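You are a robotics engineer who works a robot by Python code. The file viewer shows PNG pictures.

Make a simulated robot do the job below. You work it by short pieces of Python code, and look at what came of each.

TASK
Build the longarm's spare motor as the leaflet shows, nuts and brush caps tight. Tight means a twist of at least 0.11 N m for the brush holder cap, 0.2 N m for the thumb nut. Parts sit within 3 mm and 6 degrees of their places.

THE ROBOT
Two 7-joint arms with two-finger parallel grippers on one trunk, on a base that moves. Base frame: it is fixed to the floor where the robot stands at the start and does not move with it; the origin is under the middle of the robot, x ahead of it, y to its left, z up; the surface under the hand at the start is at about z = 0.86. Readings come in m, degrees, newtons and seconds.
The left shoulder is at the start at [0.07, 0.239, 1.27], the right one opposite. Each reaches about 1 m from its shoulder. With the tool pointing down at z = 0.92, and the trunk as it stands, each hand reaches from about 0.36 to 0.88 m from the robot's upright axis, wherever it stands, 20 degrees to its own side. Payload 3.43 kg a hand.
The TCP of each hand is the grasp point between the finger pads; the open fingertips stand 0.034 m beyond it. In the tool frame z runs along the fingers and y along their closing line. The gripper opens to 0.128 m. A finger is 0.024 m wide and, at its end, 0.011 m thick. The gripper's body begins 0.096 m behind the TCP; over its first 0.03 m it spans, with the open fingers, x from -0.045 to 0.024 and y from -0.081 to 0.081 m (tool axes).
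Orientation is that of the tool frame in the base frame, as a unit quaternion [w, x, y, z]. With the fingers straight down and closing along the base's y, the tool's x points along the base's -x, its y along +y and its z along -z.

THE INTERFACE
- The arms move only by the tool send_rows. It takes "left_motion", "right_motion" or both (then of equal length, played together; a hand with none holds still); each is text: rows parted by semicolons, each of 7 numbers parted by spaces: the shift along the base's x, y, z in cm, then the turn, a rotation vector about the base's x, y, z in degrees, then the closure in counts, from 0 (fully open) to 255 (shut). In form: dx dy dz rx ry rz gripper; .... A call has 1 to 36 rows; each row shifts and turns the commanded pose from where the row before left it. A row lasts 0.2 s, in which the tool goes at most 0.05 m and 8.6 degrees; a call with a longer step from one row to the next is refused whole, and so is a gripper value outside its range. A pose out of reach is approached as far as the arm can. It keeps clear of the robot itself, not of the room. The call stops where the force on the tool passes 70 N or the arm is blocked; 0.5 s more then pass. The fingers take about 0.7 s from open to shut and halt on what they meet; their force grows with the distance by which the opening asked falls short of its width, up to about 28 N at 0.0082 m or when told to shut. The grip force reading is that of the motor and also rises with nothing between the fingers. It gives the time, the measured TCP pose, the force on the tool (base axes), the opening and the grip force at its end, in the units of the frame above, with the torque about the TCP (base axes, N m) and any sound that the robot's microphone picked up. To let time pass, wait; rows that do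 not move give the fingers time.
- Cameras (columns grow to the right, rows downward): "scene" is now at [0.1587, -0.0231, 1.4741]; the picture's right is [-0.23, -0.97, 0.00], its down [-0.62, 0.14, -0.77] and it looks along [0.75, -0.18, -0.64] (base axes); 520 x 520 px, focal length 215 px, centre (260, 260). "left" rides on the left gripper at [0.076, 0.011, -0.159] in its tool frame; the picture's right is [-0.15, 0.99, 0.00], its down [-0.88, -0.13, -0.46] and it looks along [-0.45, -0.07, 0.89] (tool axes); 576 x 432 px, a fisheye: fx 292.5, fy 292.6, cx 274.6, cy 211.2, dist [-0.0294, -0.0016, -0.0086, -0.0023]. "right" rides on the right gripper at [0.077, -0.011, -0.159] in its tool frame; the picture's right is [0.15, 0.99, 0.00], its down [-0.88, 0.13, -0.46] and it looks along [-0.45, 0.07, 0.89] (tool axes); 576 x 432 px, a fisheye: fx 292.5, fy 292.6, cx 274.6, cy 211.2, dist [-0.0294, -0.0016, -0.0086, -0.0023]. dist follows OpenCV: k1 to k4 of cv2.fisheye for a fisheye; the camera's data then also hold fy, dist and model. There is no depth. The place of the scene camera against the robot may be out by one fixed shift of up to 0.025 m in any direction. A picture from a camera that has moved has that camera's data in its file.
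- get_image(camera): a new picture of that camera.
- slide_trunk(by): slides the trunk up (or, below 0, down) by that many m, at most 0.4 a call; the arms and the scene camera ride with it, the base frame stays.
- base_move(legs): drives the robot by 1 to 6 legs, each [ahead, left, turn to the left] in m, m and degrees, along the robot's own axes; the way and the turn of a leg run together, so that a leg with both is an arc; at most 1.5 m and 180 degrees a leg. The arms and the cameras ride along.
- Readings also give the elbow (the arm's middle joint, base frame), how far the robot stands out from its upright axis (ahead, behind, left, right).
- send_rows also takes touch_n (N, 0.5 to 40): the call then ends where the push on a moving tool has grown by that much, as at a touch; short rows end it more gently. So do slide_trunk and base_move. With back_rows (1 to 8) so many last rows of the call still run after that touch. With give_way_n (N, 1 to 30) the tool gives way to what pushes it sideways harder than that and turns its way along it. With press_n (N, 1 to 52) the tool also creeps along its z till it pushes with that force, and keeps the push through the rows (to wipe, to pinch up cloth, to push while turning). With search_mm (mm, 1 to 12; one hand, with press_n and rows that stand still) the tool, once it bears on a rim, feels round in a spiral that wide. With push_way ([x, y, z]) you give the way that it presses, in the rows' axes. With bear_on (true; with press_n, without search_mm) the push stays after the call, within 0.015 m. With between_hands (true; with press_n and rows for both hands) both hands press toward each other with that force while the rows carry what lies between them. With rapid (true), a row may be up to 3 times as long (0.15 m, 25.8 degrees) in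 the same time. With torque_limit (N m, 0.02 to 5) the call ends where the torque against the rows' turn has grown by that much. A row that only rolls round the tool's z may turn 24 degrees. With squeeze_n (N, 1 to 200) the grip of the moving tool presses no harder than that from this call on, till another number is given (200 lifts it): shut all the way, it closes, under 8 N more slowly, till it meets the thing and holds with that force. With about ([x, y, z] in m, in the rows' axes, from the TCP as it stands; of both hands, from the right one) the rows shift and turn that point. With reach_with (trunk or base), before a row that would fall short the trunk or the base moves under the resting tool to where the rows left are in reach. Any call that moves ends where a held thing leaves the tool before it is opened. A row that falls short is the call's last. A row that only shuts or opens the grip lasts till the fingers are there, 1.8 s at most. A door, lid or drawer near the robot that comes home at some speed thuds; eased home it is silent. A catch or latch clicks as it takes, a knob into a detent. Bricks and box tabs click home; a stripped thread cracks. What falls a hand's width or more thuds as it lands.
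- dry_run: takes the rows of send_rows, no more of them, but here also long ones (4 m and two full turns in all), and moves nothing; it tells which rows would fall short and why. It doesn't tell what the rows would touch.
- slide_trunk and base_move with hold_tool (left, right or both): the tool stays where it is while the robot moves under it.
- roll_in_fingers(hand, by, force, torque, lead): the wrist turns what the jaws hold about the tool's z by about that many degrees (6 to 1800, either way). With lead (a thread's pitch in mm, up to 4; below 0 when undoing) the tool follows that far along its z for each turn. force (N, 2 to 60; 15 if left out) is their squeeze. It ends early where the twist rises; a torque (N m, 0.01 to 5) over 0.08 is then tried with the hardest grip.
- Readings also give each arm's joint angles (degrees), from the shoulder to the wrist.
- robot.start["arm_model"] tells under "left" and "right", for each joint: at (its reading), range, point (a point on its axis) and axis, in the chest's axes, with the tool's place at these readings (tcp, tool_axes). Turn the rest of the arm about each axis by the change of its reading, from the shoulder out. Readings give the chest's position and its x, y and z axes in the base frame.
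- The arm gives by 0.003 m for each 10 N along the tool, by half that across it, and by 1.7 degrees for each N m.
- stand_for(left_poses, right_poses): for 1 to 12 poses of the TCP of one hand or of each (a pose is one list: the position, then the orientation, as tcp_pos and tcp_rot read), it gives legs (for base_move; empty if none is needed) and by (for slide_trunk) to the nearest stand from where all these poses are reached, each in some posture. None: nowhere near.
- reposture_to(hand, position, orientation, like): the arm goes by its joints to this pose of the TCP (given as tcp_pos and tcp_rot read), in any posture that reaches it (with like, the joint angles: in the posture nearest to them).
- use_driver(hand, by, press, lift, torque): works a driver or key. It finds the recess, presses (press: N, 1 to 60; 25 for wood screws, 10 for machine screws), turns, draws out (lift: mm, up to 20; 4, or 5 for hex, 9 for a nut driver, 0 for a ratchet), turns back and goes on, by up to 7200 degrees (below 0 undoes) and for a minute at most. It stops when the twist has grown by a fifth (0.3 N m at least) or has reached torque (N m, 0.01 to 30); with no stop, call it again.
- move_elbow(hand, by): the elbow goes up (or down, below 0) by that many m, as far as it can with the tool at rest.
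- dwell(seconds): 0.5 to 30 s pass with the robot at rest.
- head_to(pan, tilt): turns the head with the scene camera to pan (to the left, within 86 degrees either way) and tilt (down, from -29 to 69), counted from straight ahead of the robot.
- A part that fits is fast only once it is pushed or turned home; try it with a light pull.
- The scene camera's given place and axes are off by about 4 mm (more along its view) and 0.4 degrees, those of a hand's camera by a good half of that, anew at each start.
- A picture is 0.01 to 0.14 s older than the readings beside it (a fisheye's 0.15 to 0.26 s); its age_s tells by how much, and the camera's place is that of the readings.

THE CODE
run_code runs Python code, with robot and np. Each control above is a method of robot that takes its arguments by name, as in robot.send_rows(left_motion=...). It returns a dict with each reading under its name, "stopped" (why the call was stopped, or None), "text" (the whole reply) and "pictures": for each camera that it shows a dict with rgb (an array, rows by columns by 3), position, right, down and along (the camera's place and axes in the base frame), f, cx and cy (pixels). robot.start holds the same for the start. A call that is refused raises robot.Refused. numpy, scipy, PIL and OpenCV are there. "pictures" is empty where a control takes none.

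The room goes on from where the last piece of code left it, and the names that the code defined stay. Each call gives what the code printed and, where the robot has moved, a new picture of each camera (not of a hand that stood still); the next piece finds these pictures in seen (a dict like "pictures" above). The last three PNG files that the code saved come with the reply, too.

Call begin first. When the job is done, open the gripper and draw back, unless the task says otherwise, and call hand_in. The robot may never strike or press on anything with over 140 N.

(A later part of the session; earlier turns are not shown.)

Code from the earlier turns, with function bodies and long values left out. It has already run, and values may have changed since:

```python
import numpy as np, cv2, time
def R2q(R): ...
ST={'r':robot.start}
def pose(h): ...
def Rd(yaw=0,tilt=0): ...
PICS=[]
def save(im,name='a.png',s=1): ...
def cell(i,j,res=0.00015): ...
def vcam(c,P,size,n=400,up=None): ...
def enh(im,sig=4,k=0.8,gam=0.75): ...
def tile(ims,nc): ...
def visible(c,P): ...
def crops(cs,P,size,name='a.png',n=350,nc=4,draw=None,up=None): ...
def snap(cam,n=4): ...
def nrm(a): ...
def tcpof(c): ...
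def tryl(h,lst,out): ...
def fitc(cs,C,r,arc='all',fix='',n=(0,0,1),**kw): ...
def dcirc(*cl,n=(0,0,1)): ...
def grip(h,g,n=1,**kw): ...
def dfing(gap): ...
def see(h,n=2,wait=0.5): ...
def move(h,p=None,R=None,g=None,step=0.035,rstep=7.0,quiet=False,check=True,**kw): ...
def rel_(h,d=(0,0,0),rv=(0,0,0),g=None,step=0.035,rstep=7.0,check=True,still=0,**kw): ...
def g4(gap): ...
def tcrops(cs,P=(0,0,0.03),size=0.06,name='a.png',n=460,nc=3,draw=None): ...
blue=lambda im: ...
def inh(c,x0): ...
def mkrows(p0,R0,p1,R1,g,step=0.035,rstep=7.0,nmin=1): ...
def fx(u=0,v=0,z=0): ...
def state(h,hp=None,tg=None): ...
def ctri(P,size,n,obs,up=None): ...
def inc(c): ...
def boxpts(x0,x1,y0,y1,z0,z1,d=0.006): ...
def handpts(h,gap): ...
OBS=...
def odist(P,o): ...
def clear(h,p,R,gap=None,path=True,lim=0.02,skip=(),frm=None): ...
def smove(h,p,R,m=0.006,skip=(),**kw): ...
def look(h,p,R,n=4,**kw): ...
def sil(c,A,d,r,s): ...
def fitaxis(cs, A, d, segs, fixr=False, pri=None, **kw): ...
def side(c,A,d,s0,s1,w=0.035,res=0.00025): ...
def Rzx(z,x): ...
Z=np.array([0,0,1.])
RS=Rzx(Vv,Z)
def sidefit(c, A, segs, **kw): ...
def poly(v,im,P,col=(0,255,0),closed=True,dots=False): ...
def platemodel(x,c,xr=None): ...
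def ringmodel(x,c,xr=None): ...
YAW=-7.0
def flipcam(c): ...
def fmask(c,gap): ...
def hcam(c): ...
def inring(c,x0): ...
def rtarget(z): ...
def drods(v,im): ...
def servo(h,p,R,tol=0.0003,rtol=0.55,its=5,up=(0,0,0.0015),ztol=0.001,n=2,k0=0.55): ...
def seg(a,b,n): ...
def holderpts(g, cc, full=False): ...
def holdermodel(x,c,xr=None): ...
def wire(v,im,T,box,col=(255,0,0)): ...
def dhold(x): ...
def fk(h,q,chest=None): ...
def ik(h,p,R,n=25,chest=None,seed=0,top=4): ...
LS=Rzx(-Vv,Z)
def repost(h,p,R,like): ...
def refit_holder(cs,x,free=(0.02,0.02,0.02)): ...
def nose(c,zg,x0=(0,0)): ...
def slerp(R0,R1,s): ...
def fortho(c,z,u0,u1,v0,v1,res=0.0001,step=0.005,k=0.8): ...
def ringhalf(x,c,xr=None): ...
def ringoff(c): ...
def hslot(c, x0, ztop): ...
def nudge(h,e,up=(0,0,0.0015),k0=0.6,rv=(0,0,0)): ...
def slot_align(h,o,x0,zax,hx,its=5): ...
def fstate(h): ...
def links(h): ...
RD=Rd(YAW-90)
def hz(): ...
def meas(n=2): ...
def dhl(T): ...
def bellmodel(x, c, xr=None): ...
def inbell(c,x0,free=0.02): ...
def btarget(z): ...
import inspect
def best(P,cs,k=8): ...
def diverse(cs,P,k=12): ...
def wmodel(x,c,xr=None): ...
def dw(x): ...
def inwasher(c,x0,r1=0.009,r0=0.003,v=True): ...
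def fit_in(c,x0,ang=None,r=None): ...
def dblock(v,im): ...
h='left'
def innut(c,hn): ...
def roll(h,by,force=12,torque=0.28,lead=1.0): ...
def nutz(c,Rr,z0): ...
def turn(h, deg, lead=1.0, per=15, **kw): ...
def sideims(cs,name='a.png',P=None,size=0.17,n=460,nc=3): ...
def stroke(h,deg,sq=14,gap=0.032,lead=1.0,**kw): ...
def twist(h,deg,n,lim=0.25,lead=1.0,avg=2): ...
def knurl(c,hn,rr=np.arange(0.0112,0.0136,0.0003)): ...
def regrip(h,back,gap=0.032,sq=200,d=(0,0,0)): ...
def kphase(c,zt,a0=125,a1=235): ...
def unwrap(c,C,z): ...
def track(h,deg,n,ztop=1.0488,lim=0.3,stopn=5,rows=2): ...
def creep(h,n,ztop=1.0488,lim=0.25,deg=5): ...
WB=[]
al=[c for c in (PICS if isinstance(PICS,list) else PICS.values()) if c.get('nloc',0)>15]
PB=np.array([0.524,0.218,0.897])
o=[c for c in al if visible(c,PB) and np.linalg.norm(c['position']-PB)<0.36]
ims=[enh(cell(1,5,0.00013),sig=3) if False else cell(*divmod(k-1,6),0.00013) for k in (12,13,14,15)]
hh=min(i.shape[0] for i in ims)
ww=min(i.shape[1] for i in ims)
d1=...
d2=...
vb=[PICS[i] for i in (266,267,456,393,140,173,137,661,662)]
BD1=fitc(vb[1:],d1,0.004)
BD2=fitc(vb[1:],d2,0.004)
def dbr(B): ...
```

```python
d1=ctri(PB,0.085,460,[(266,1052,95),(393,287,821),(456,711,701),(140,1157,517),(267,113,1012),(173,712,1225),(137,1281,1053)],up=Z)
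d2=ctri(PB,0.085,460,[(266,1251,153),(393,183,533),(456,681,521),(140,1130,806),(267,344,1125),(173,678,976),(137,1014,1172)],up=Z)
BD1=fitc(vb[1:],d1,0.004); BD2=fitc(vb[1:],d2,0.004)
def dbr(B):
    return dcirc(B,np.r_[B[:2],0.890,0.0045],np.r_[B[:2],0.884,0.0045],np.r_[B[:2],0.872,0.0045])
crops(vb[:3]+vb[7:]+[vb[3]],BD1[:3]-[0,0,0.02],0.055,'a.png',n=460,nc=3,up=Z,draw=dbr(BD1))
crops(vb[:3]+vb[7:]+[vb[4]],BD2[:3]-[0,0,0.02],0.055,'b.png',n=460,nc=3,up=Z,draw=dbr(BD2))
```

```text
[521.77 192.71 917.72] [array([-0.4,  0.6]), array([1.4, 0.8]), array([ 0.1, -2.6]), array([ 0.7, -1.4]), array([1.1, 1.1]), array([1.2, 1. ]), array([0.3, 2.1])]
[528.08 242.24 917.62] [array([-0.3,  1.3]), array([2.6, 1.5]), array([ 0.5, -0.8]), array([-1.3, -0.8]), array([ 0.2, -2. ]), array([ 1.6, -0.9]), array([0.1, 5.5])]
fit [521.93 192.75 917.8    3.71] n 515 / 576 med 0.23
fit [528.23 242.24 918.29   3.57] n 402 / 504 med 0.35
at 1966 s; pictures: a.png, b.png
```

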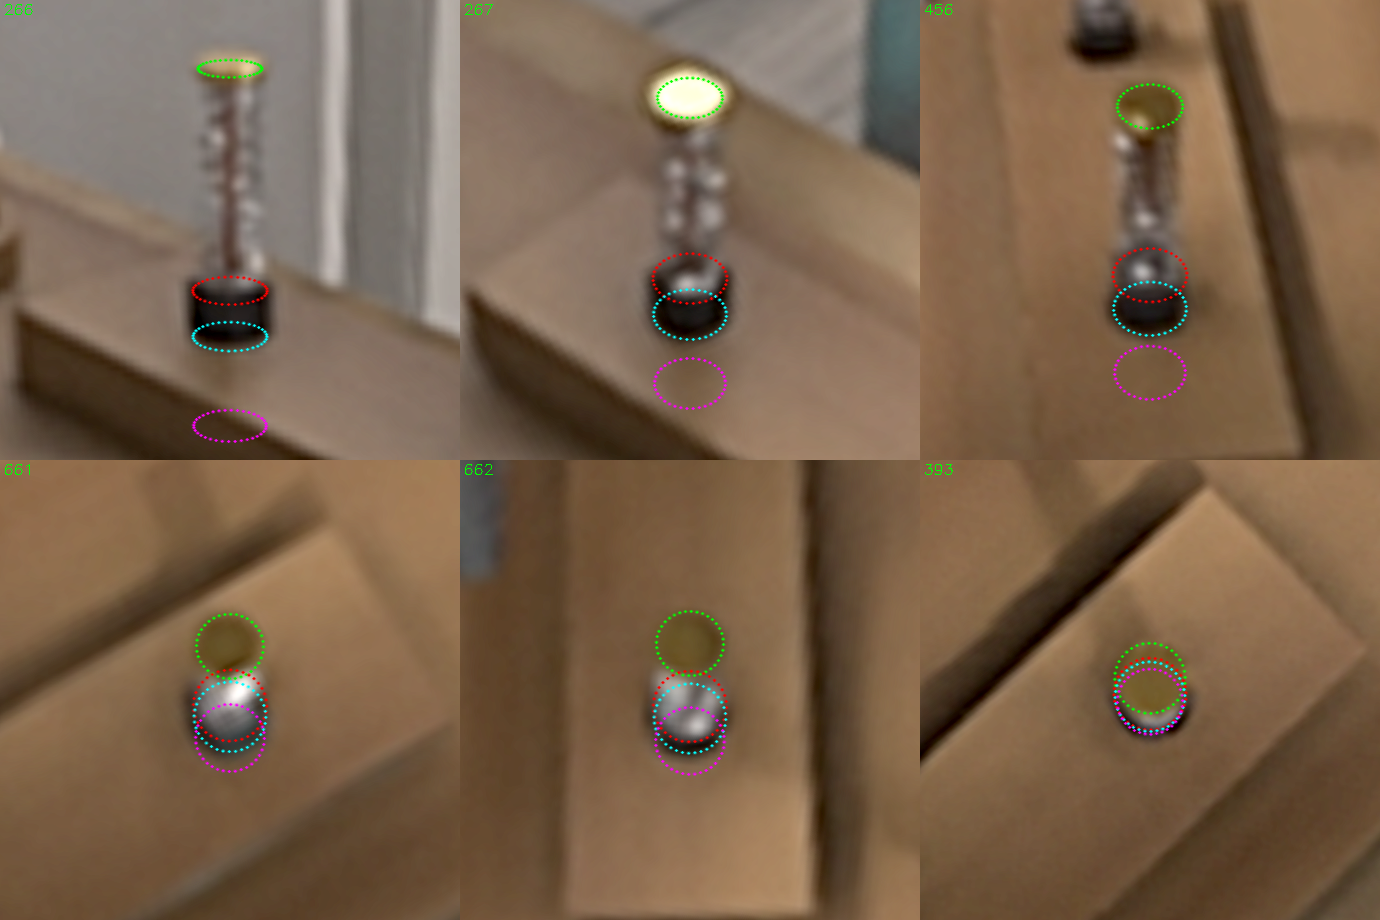

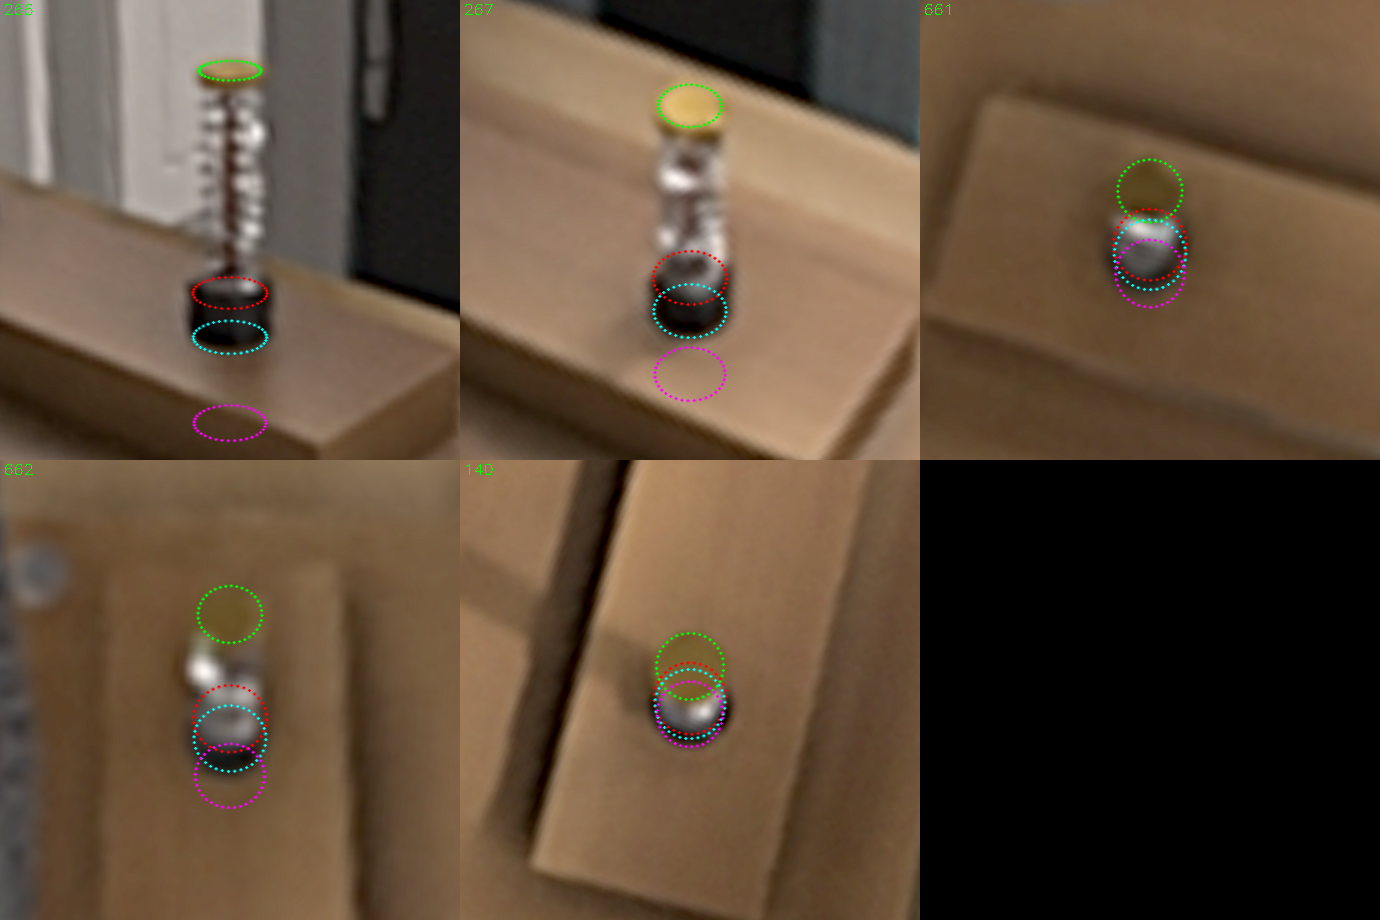

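```python
for y in (-97,-70,-45,-120):
    print('right yaw',y); ik('right',np.array([0.5219,0.1928,0.938]),Rd(y),top=2)
for y in (-97,-70,-45):
    print(robot.stand_for(right_poses=[[0.5219,0.1928,0.938]+[float(a) for a in R2q(Rd(y))],[0.5219,0.1928,1.0]+[float(a) for a in R2q(Rd(y))]]) ['text'][:300])
print(ST['r']['right_joint angles'],ST['r']['left_joint angles'])
```

```text
right yaw -97
   margin 14 [ 82.  -9. -95.  79. -98.  85.   6.] elbow [ 0.48 -0.14  1.21]
   margin 6 [ 104.  -17. -125.   79.  -66.   57.    1.] elbow [ 0.46 -0.09  1.35]
right yaw -70
   margin 14 [  79.   -9.  -91.   79. -101.   89.  -22.] elbow [ 0.48 -0.14  1.19]
   margin 9 [  64.  -11.  -71.   79.   59. -106.  151.] elbow [ 0.45 -0.13  1.1 ]
right yaw -45
   margin 14 [ 85.  -9. -99.  79. -93.  81. -46.] elbow [ 0.48 -0.14  1.23]
   margin 12 [  91.  -11. -107.   79.   95.  -73.  134.] elbow [ 0.48 -0.13  1.27]
right yaw -120
   margin 14 [  82.   -9.  -96.   79.   83.  -84. -151.] elbow [ 0.48 -0.14  1.21]
   margin 14 [ 83.  -9. -96.  79. -96.  84.  29.] elbow [ 0.48 -0.14  1.21]
legs: [[0.0, 0.0, 15.0]]
by: 0.0
legs: [[0.0, 0.075, 0.0]]
by: 0.0
legs: [[0.0, 0.075, 0.0]]
by: 0.0
[51.0, 70.8, -76.5, 86.8, -1.4, 68.0, -116.2] [90.7, 50.1, -97.6, 117.4, -92.4, 83.7, -162.6]
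at 1966 s; pictures: scene
```

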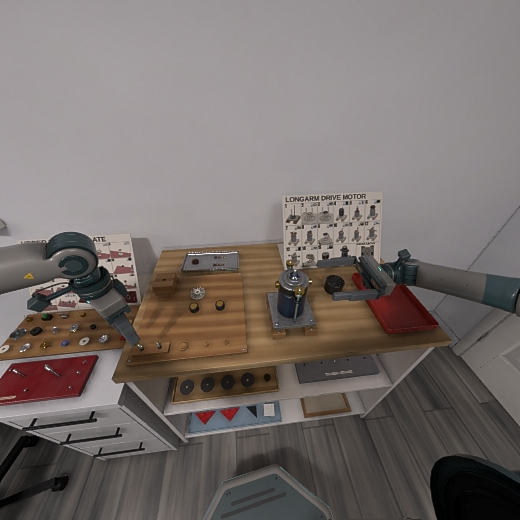

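```python
h='left'
BD1=np.array([0.5219,0.1928,0.918]); BD2=np.array([0.5282,0.2422,0.918])
OBS['brush']=('b',(0.525,0.2175),(0.015,0.048),0.87,0.885); OBS['br1']=('c',BD1[:2].copy(),0.005,0.87,0.919); OBS['br2']=('c',BD2[:2].copy(),0.005,0.87,0.919)
smove(h,np.array([BD2[0],BD2[1],0.985]),Rd(83),g=g4(0.020))
c0=see(h,3)
smove(h,np.array([BD2[0],BD2[1],0.961]),Rd(83),step=0.008,m=0.003)
c=servo(h,np.array([BD2[0],BD2[1],0.958]),Rd(83),tol=0.0005,rtol=0.4,its=4,k0=0.45)
x=fitc([c0,c],BD2,0.0038,fix='z',usemask=False)
tcrops([c0,c],P=(0,0,0.045),size=0.06,n=600,draw=dfing(ST['r']['left_finger_gap']))
```

```text
left t=1970.4 p=[0.5273 0.2425 0.9853] F=[ 0.5  0.2 -0.7] T=[ 0.   -0.04 -0.03] gap=0.0206 gf=0.0 stop=None
left t=1971.9 p=[0.5273 0.2423 0.9617] F=[-0.1  0.9 -0.2] T=[-0.02  0.    0.  ] gap=0.0206 gf=0.0 stop=None
  servo 665 65 [ 0.94  0.11 -3.32] [-0.22 -0.2  -0.11]
  servo 666 64 [ 0.03  0.03 -0.63] [-0.26 -0.23 -0.12]
fit [527.82 242.64 918.     3.48] n 119 / 144 med 0.28
at 1974 s; pictures: scene, right, left, a.png
```

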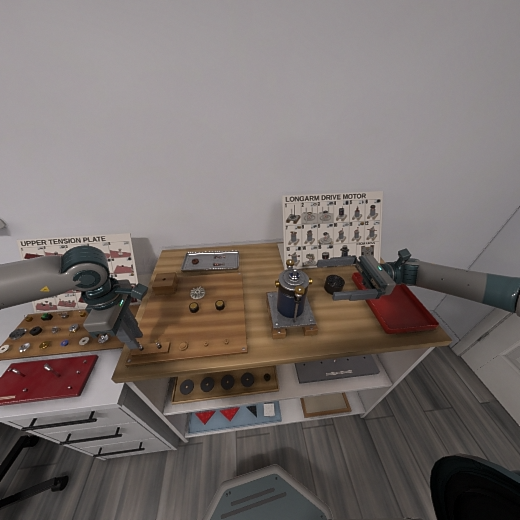

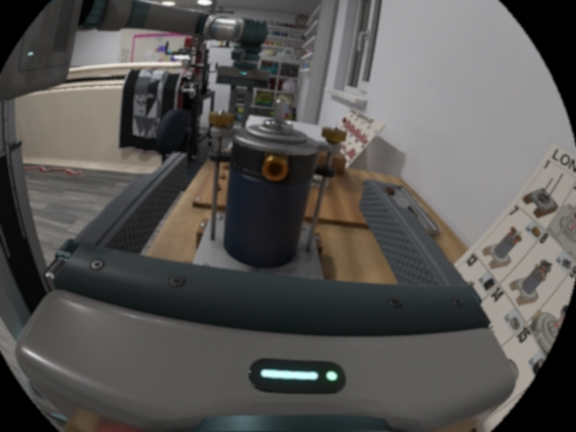

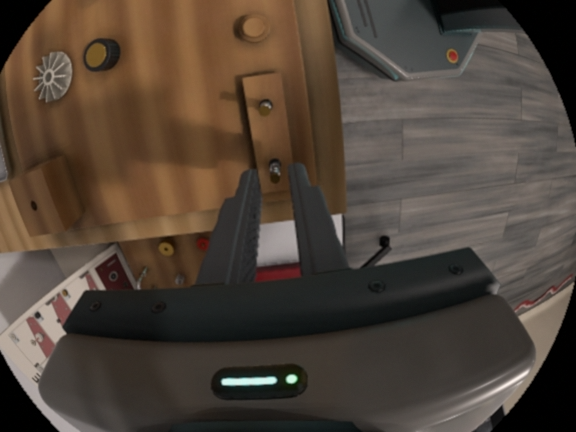

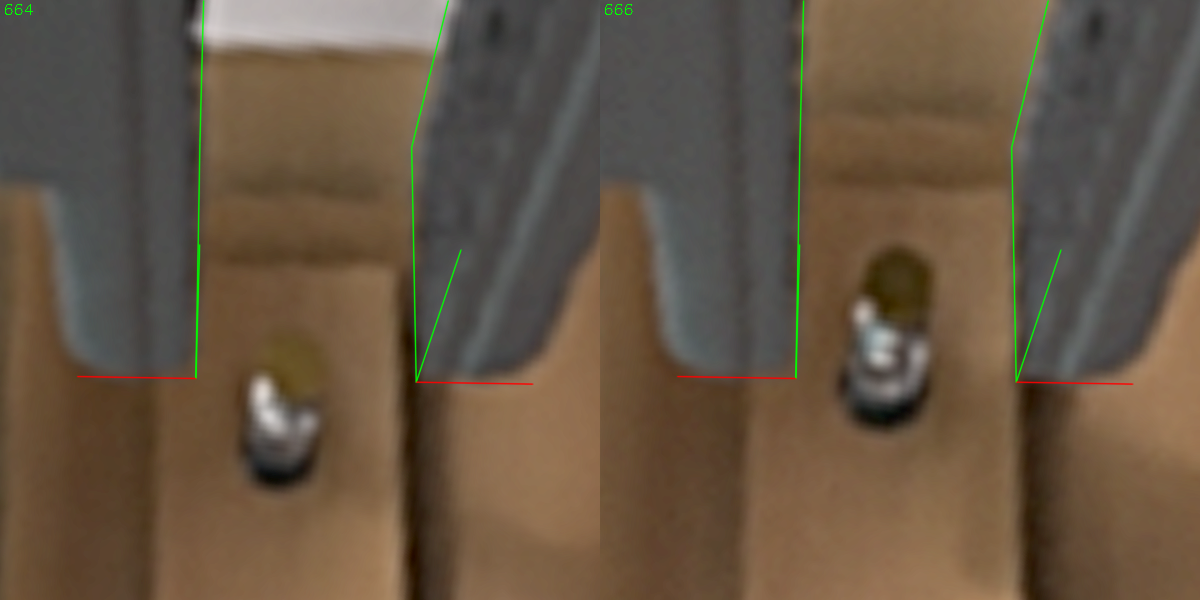

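```python
r=move(h,np.array([0.5280,0.2424,0.935]),Rd(83),step=0.003,touch_n=3)
c0=servo(h,np.array([0.5280,0.2424,0.935]),Rd(83),tol=0.0004,its=3,k0=0.45)
grip(h,g4(0.013),2)
grip(h,255,2,squeeze_n=8)
c1=state(h)
tcrops([c0,c1],P=(0,0,0.035),size=0.05,n=600,draw=dfing(ST['r']['left_finger_gap']))
```

```text
left t=1976.1 p=[0.5266 0.2415 0.9346] F=[0.  0.2 1. ] T=[-0.01  0.01  0.  ] gap=0.0206 gf=0.1 stop=None
  servo 667 30 [0.66 0.91 0.74] [-0.08  0.2  -0.09]
  servo 668 24 [-0.93  0.78  2.01] [-0.1   0.18 -0.22]
  servo 669 29 [-0.16  0.3  -0.07] [-0.1   0.18 -0.18]
left t=1979.9 p=[0.5292 0.2438 0.9357] F=[ 0.8 -0.1 -0.3] T=[-0.01 -0.02  0.02] gap=0.0135 gf=0.1 stop=None
left t=1980.9 p=[0.5293 0.2433 0.9361] F=[ 0.7 -1.3  0.2] T=[-0.02  0.02  0.  ] gap=0.0070 gf=7.0 stop=None
state 670 p=[528.92 242.24 936.09] rd=[529.3 243.3 936.1] F=[-0.1  0.4 -0.1] T=[-0.04, 0.0, 0.0] gap=0.0070
at 1982 s; pictures: scene, left, a.png
```

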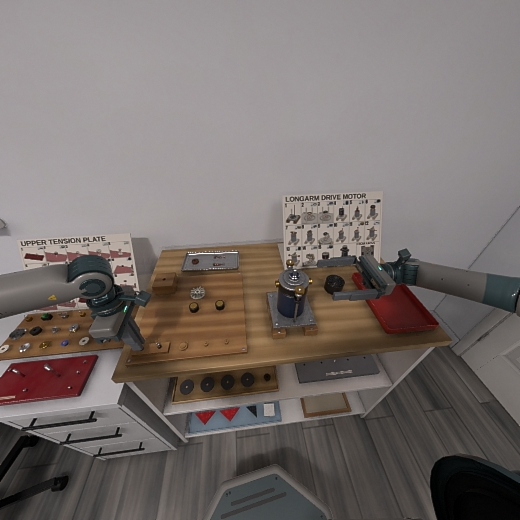

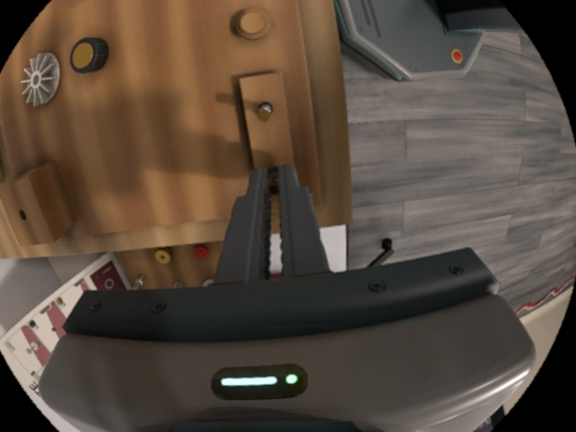

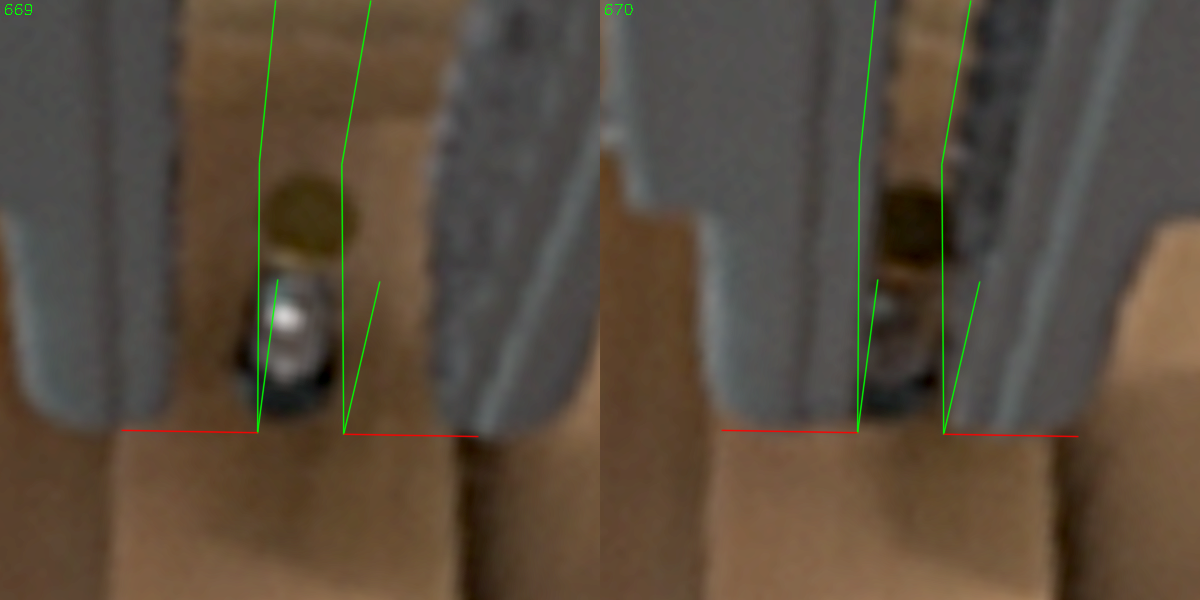

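```python
r=rel_(h,(0,0,0.008),step=0.002,touch_n=4)
c2=state(h)
r=rel_(h,(0,0,0.016),step=0.002,touch_n=4)
c3=state(h)
tcrops([c1,c2,c3],P=(0,0,0.04),size=0.05,n=460)
```

```text
left t=1982.9 p=[0.5293 0.2434 0.9419] F=[ 0.1  0.4 -0.7] T=[-0.02 -0.02  0.  ] gap=0.0070 gf=6.8 stop=None
state 671 p=[529.12 242.37 942.57] rd=[529.3 243.5 942. ] F=[ 0.2 -0.3 -0.1] T=[0.02, -0.01, -0.03] gap=0.0070
left t=1985.8 p=[0.528  0.2424 0.9585] F=[-0.2  0.2  0.7] T=[ 0.03  0.01 -0.01] gap=0.0070 gf=7.0 stop=None
state 672 p=[528.67 242.48 959.28] rd=[528.1 242.6 958.6] F=[-0.1 -0.4  0.3] T=[0.03, 0.0, 0.01] gap=0.0070
at 1987 s; pictures: scene, left, a.png
```

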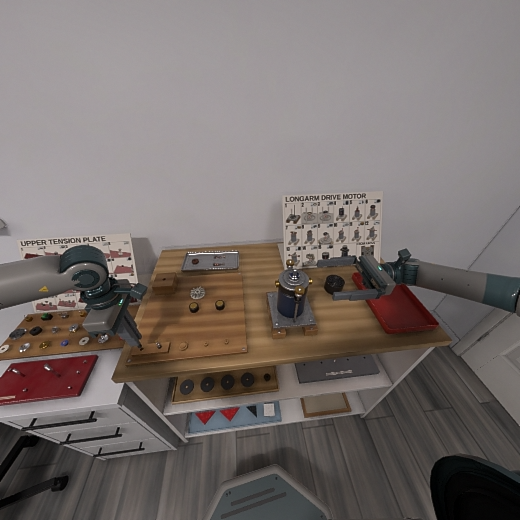

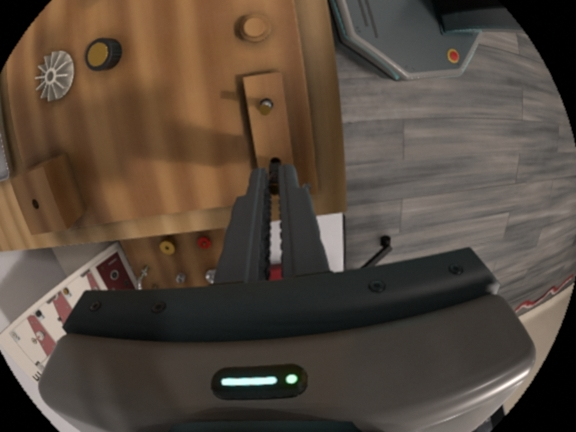

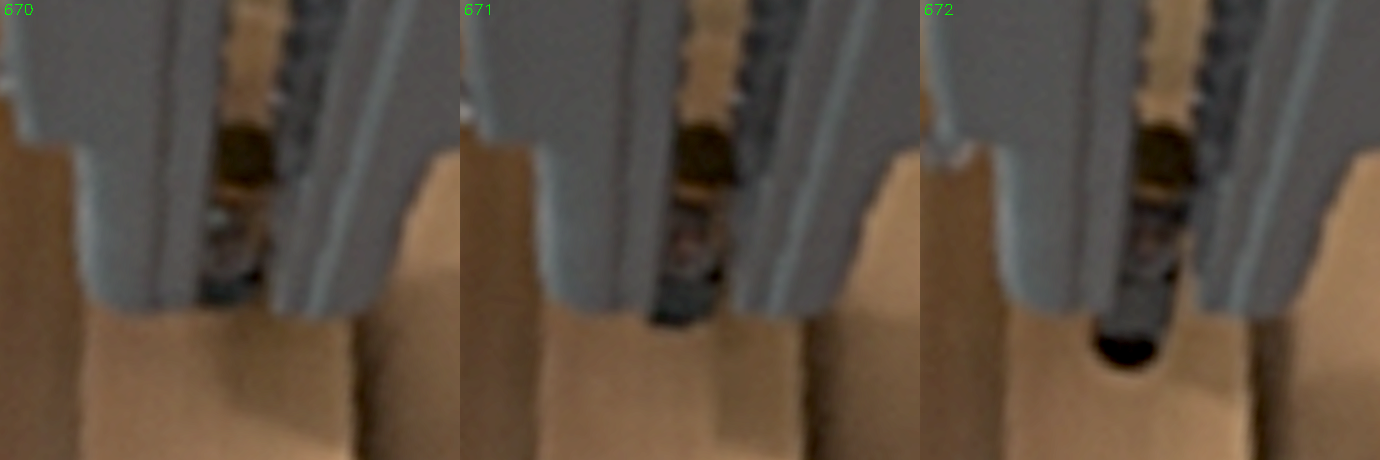

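```python
rel_(h,(0,0,0.03),step=0.008)
smove(h,np.array([0.60,0.20,0.99]),Rd(83),step=0.012)
c4=see(h,10)
def brushpts(x,w=0.007,L0=0.046,L1=0.063):
    pass
tcrops([c4],P=(0,0,0.045),size=0.03,n=900)
vv=[PICS[i] for i in (266,267,456,661,662,393,140,137,173)]
crops(vv,np.array([BD1[0],BD1[1],0.887]),0.022,'b.png',n=460,nc=3,up=Z)
```

```text
left t=1987.8 p=[0.5281 0.2427 0.9899] F=[-0.2 -0.7 -0.4] T=[-0.01 -0.02 -0.02] gap=0.0070 gf=7.2 stop=None
left t=1990.0 p=[0.6    0.1997 0.9898] F=[-0.1 -0.3  1.3] T=[0.   0.   0.03] gap=0.0070 gf=7.0 stop=None
at 1990 s; pictures: scene, right, left, a.png, b.png
```

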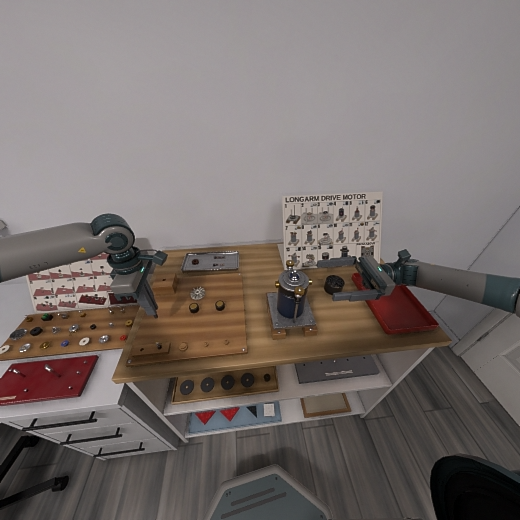

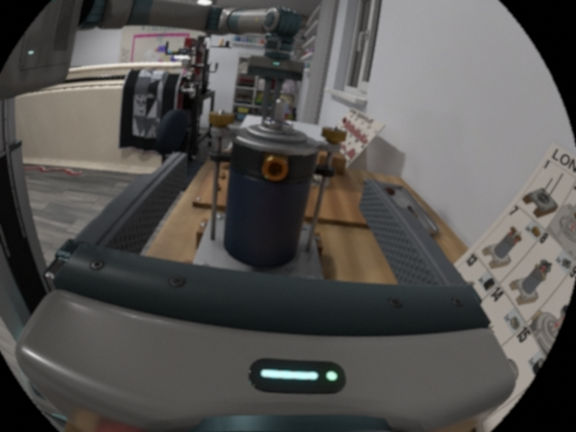

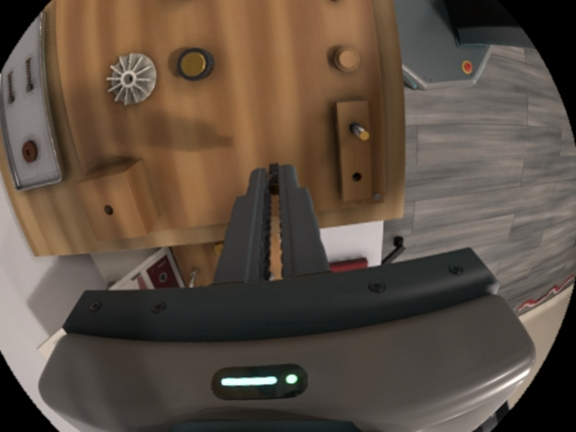

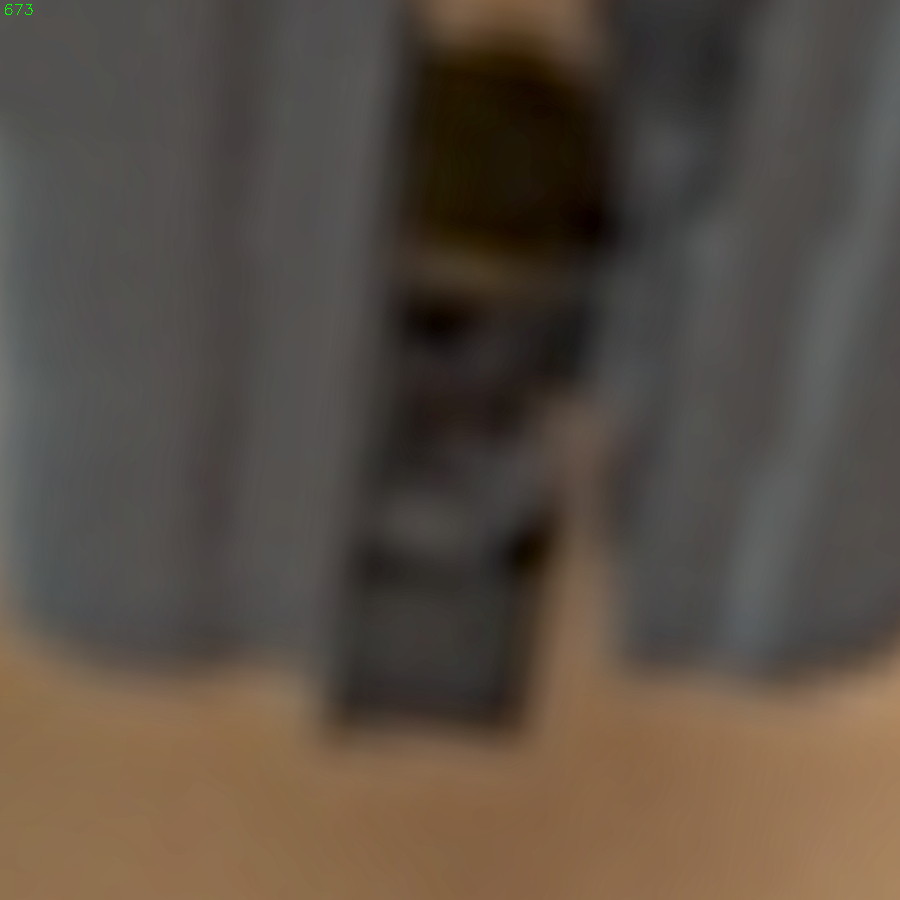

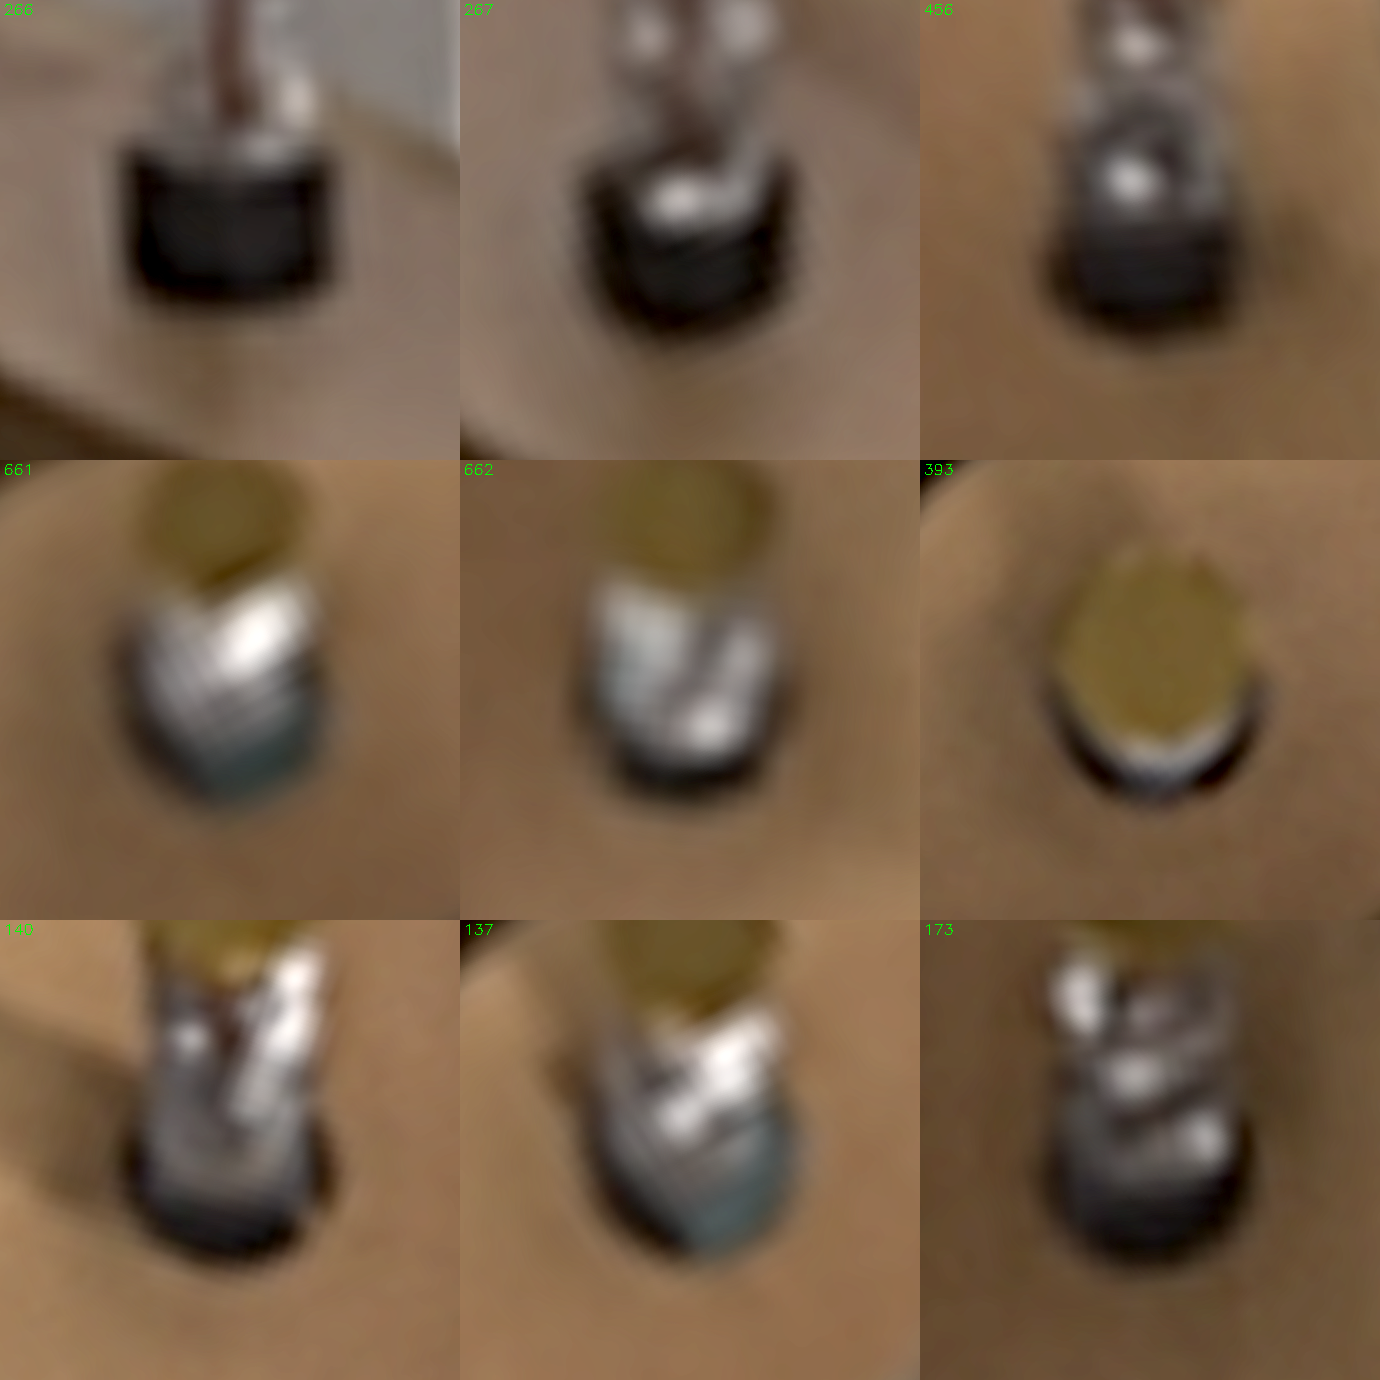

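```python
smove(h,np.array([0.58,0.0,1.15]),Rd(83),step=0.016)
smove(h,fx(0,-0.06,1.155),Rd(83),step=0.016)
ca=see(h,3); ra=snap('right',8); pa=tcpof(ca)[0]
move(h,None,Rd(YAW),rstep=6)
cb=see(h,3); rb=snap('right',8); pb=tcpof(cb)[0]
ims=[]
for cc,p in ((ra,pa),(rb,pb)):
    v=vcam(cc,p-[0,0,0.047],0.05,680,Z); ims.append(enh(v['rgb'],sig=680/0.05*0.0012))
save(tile(ims,2),'a.png')
crops([PICS[i] for i in (469,472,514,512)],np.array([0.872,0.065,0.865]),0.07,'b.png',n=680,nc=2)
```

```text
left t=1994.7 p=[0.5804 0.0022 1.1493] F=[ 0.9  0.1 -0.2] T=[0.02 0.02 0.  ] gap=0.0070 gf=6.9 stop=None
left t=1999.3 p=[ 0.5496 -0.2728  1.154 ] F=[-0.1 -0.5  0.2] T=[ 0.02 -0.02  0.02] gap=0.0070 gf=7.3 stop=None
left t=2004.5 p=[ 0.5487 -0.2749  1.1551] F=[ 0.   1.  -0.2] T=[ 0.01  0.03 -0.01] gap=0.0070 gf=6.6 stop=None
at 2005 s; pictures: scene, right, left, a.png, b.png
```

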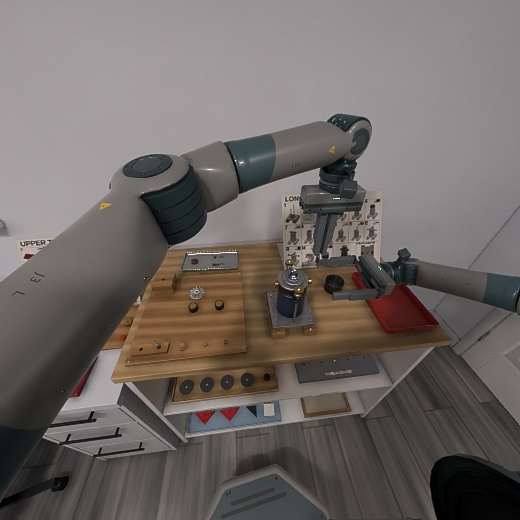

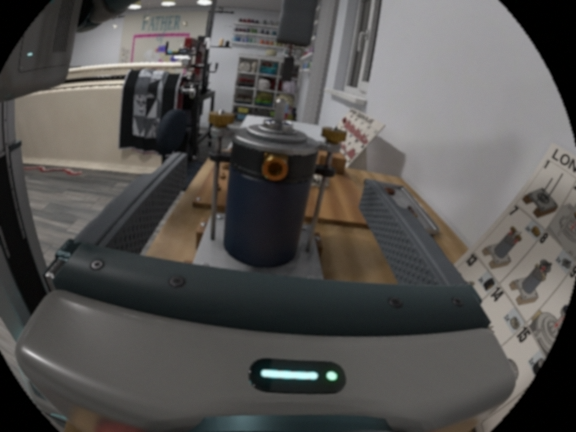

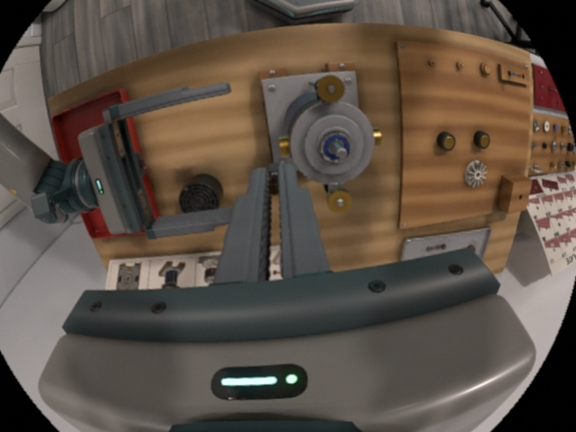

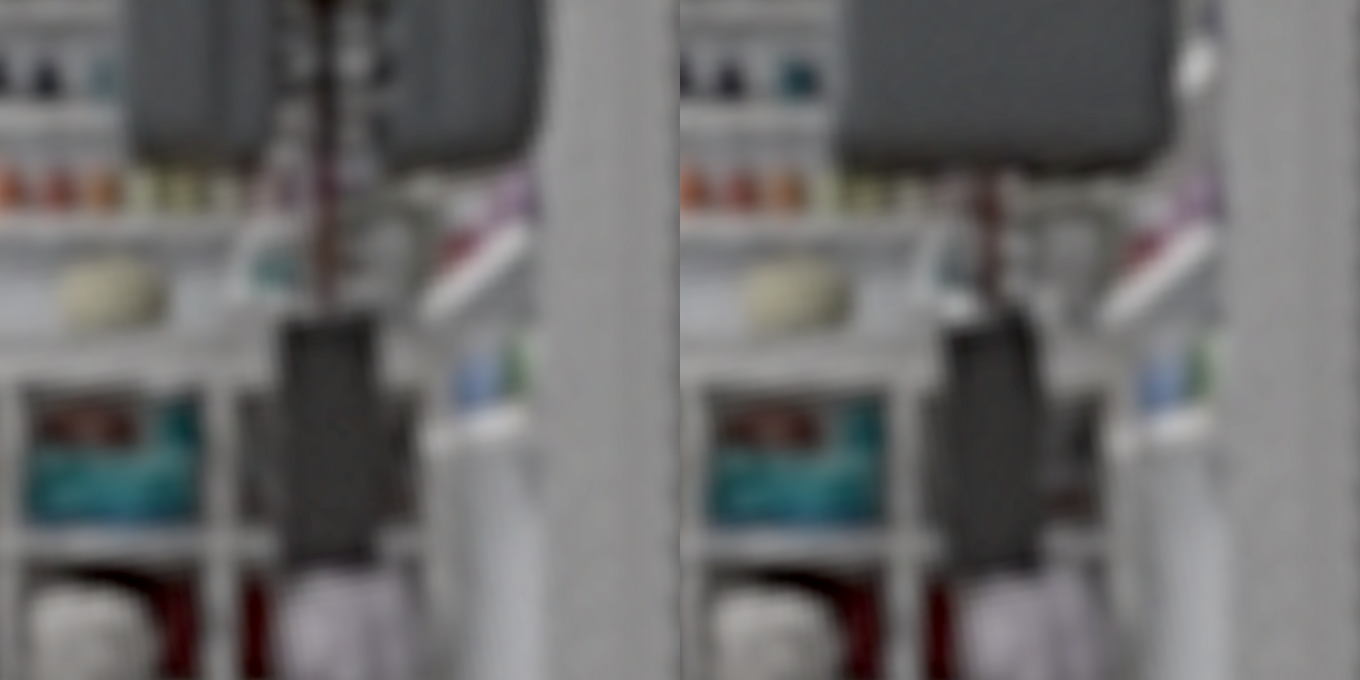

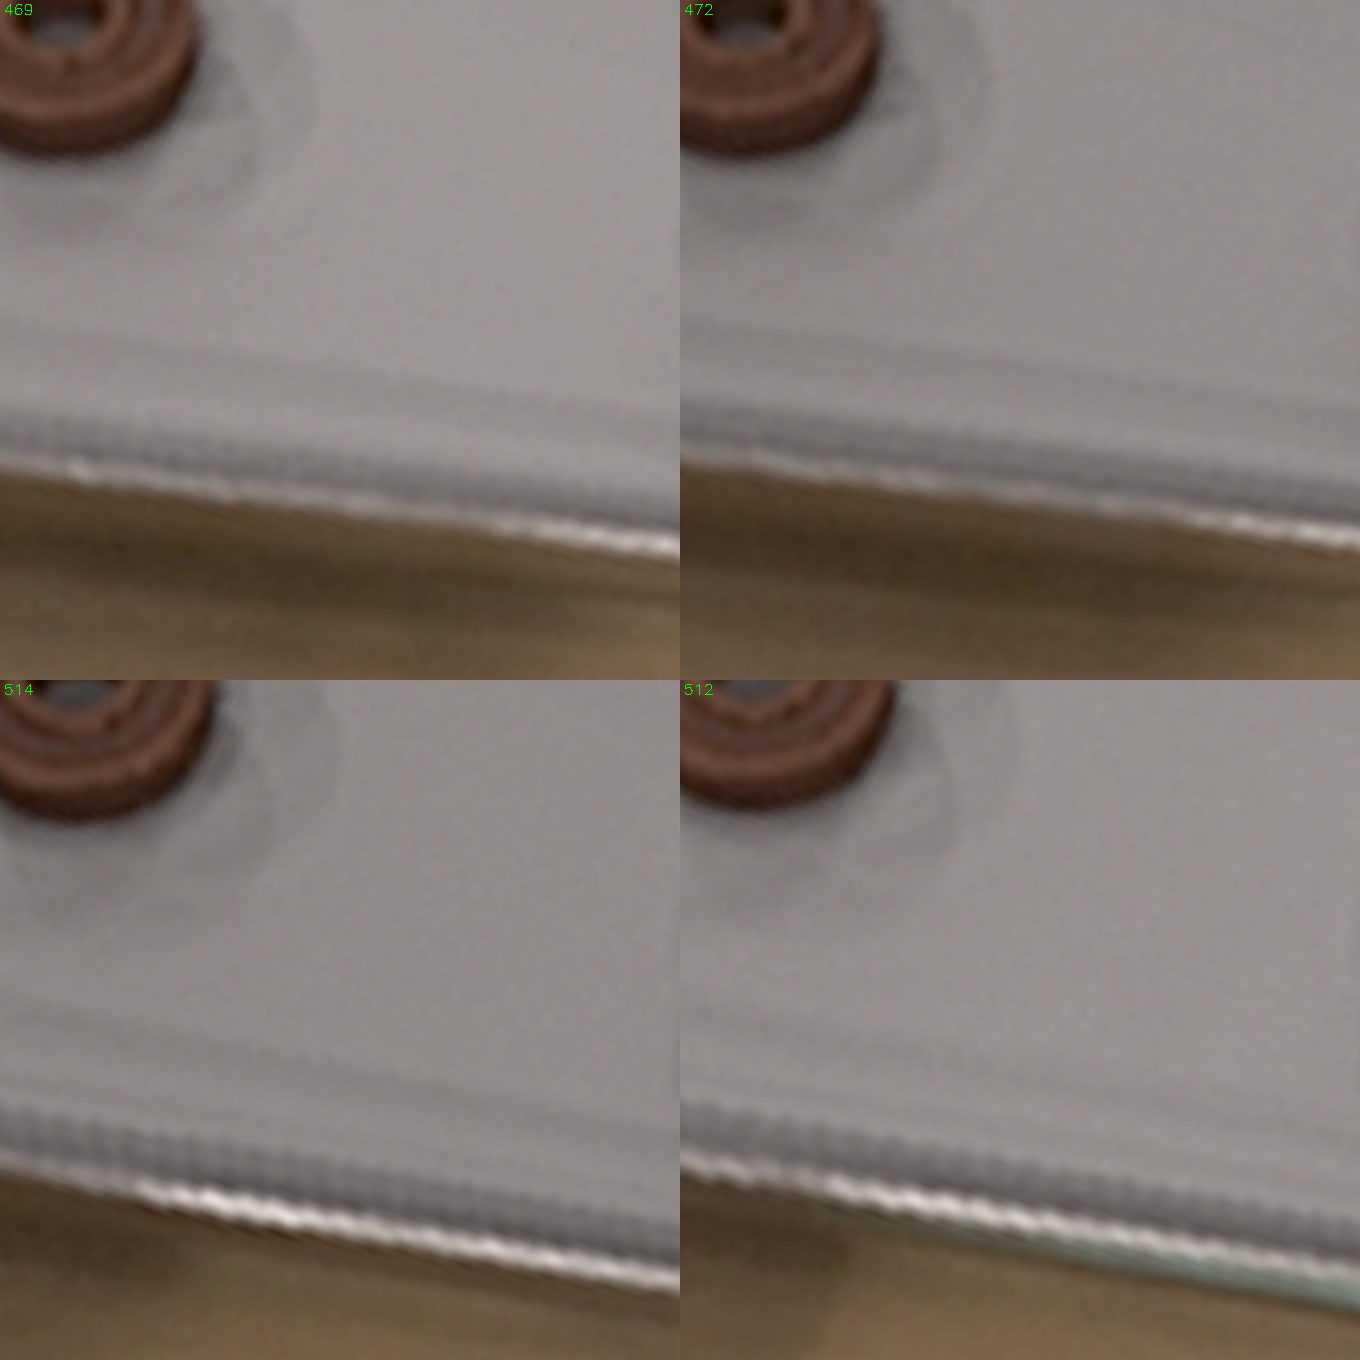

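```python
move(h,None,Rd(83),rstep=6)
smove(h,fx(0,0.17,1.13),Rd(83),step=0.016)
print(clear(h,fx(0,0.17,1.10),LS))
smove(h,fx(0,0.17,1.10),LS,step=0.012,rstep=5)
smove(h,fx(0,0.15,1.0141),LS,step=0.012)
print(ST['r']['left_joint angles'],links('left'))
cl=snap('left',4)
crops([cl],fx(0,0.056,1.015),0.06,'a.png',n=700,up=Z)
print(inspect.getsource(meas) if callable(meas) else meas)
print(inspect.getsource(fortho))
p,R=pose('right')
for s in (0.33,0.66,1): print(clear('right',fx(0,-0.13+0.04*s,1.02+0.12*s),slerp(RS,RD,s),path=False))
```

```text
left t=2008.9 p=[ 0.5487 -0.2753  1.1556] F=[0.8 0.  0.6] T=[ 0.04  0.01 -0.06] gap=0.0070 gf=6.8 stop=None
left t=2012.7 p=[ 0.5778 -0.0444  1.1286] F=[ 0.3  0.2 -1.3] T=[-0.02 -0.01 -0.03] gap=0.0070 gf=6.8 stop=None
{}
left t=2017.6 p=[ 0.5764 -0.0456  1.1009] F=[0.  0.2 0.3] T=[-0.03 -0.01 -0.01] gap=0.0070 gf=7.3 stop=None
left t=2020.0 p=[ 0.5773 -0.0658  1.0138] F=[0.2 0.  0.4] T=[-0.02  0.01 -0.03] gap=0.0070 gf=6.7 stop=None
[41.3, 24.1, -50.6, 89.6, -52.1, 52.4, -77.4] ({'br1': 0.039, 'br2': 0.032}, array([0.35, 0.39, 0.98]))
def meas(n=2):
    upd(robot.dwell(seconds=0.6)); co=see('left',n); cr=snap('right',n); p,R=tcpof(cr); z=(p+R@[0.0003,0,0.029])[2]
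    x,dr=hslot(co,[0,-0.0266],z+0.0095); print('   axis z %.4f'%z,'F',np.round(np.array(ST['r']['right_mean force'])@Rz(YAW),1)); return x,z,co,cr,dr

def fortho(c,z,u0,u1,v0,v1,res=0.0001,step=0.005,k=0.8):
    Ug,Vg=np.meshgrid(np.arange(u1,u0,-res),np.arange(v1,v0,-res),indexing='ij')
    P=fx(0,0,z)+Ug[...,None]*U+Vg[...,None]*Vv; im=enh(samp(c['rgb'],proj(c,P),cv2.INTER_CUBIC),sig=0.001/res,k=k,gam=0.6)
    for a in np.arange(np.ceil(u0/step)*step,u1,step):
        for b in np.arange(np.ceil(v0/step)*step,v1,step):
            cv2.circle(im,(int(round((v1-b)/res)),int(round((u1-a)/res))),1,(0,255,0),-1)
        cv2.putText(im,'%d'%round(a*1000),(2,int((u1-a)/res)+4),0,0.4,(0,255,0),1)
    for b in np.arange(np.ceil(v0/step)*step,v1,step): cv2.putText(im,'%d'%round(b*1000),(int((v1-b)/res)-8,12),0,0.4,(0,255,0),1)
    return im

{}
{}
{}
at 2020 s; pictures: scene, right, left, a.png
```

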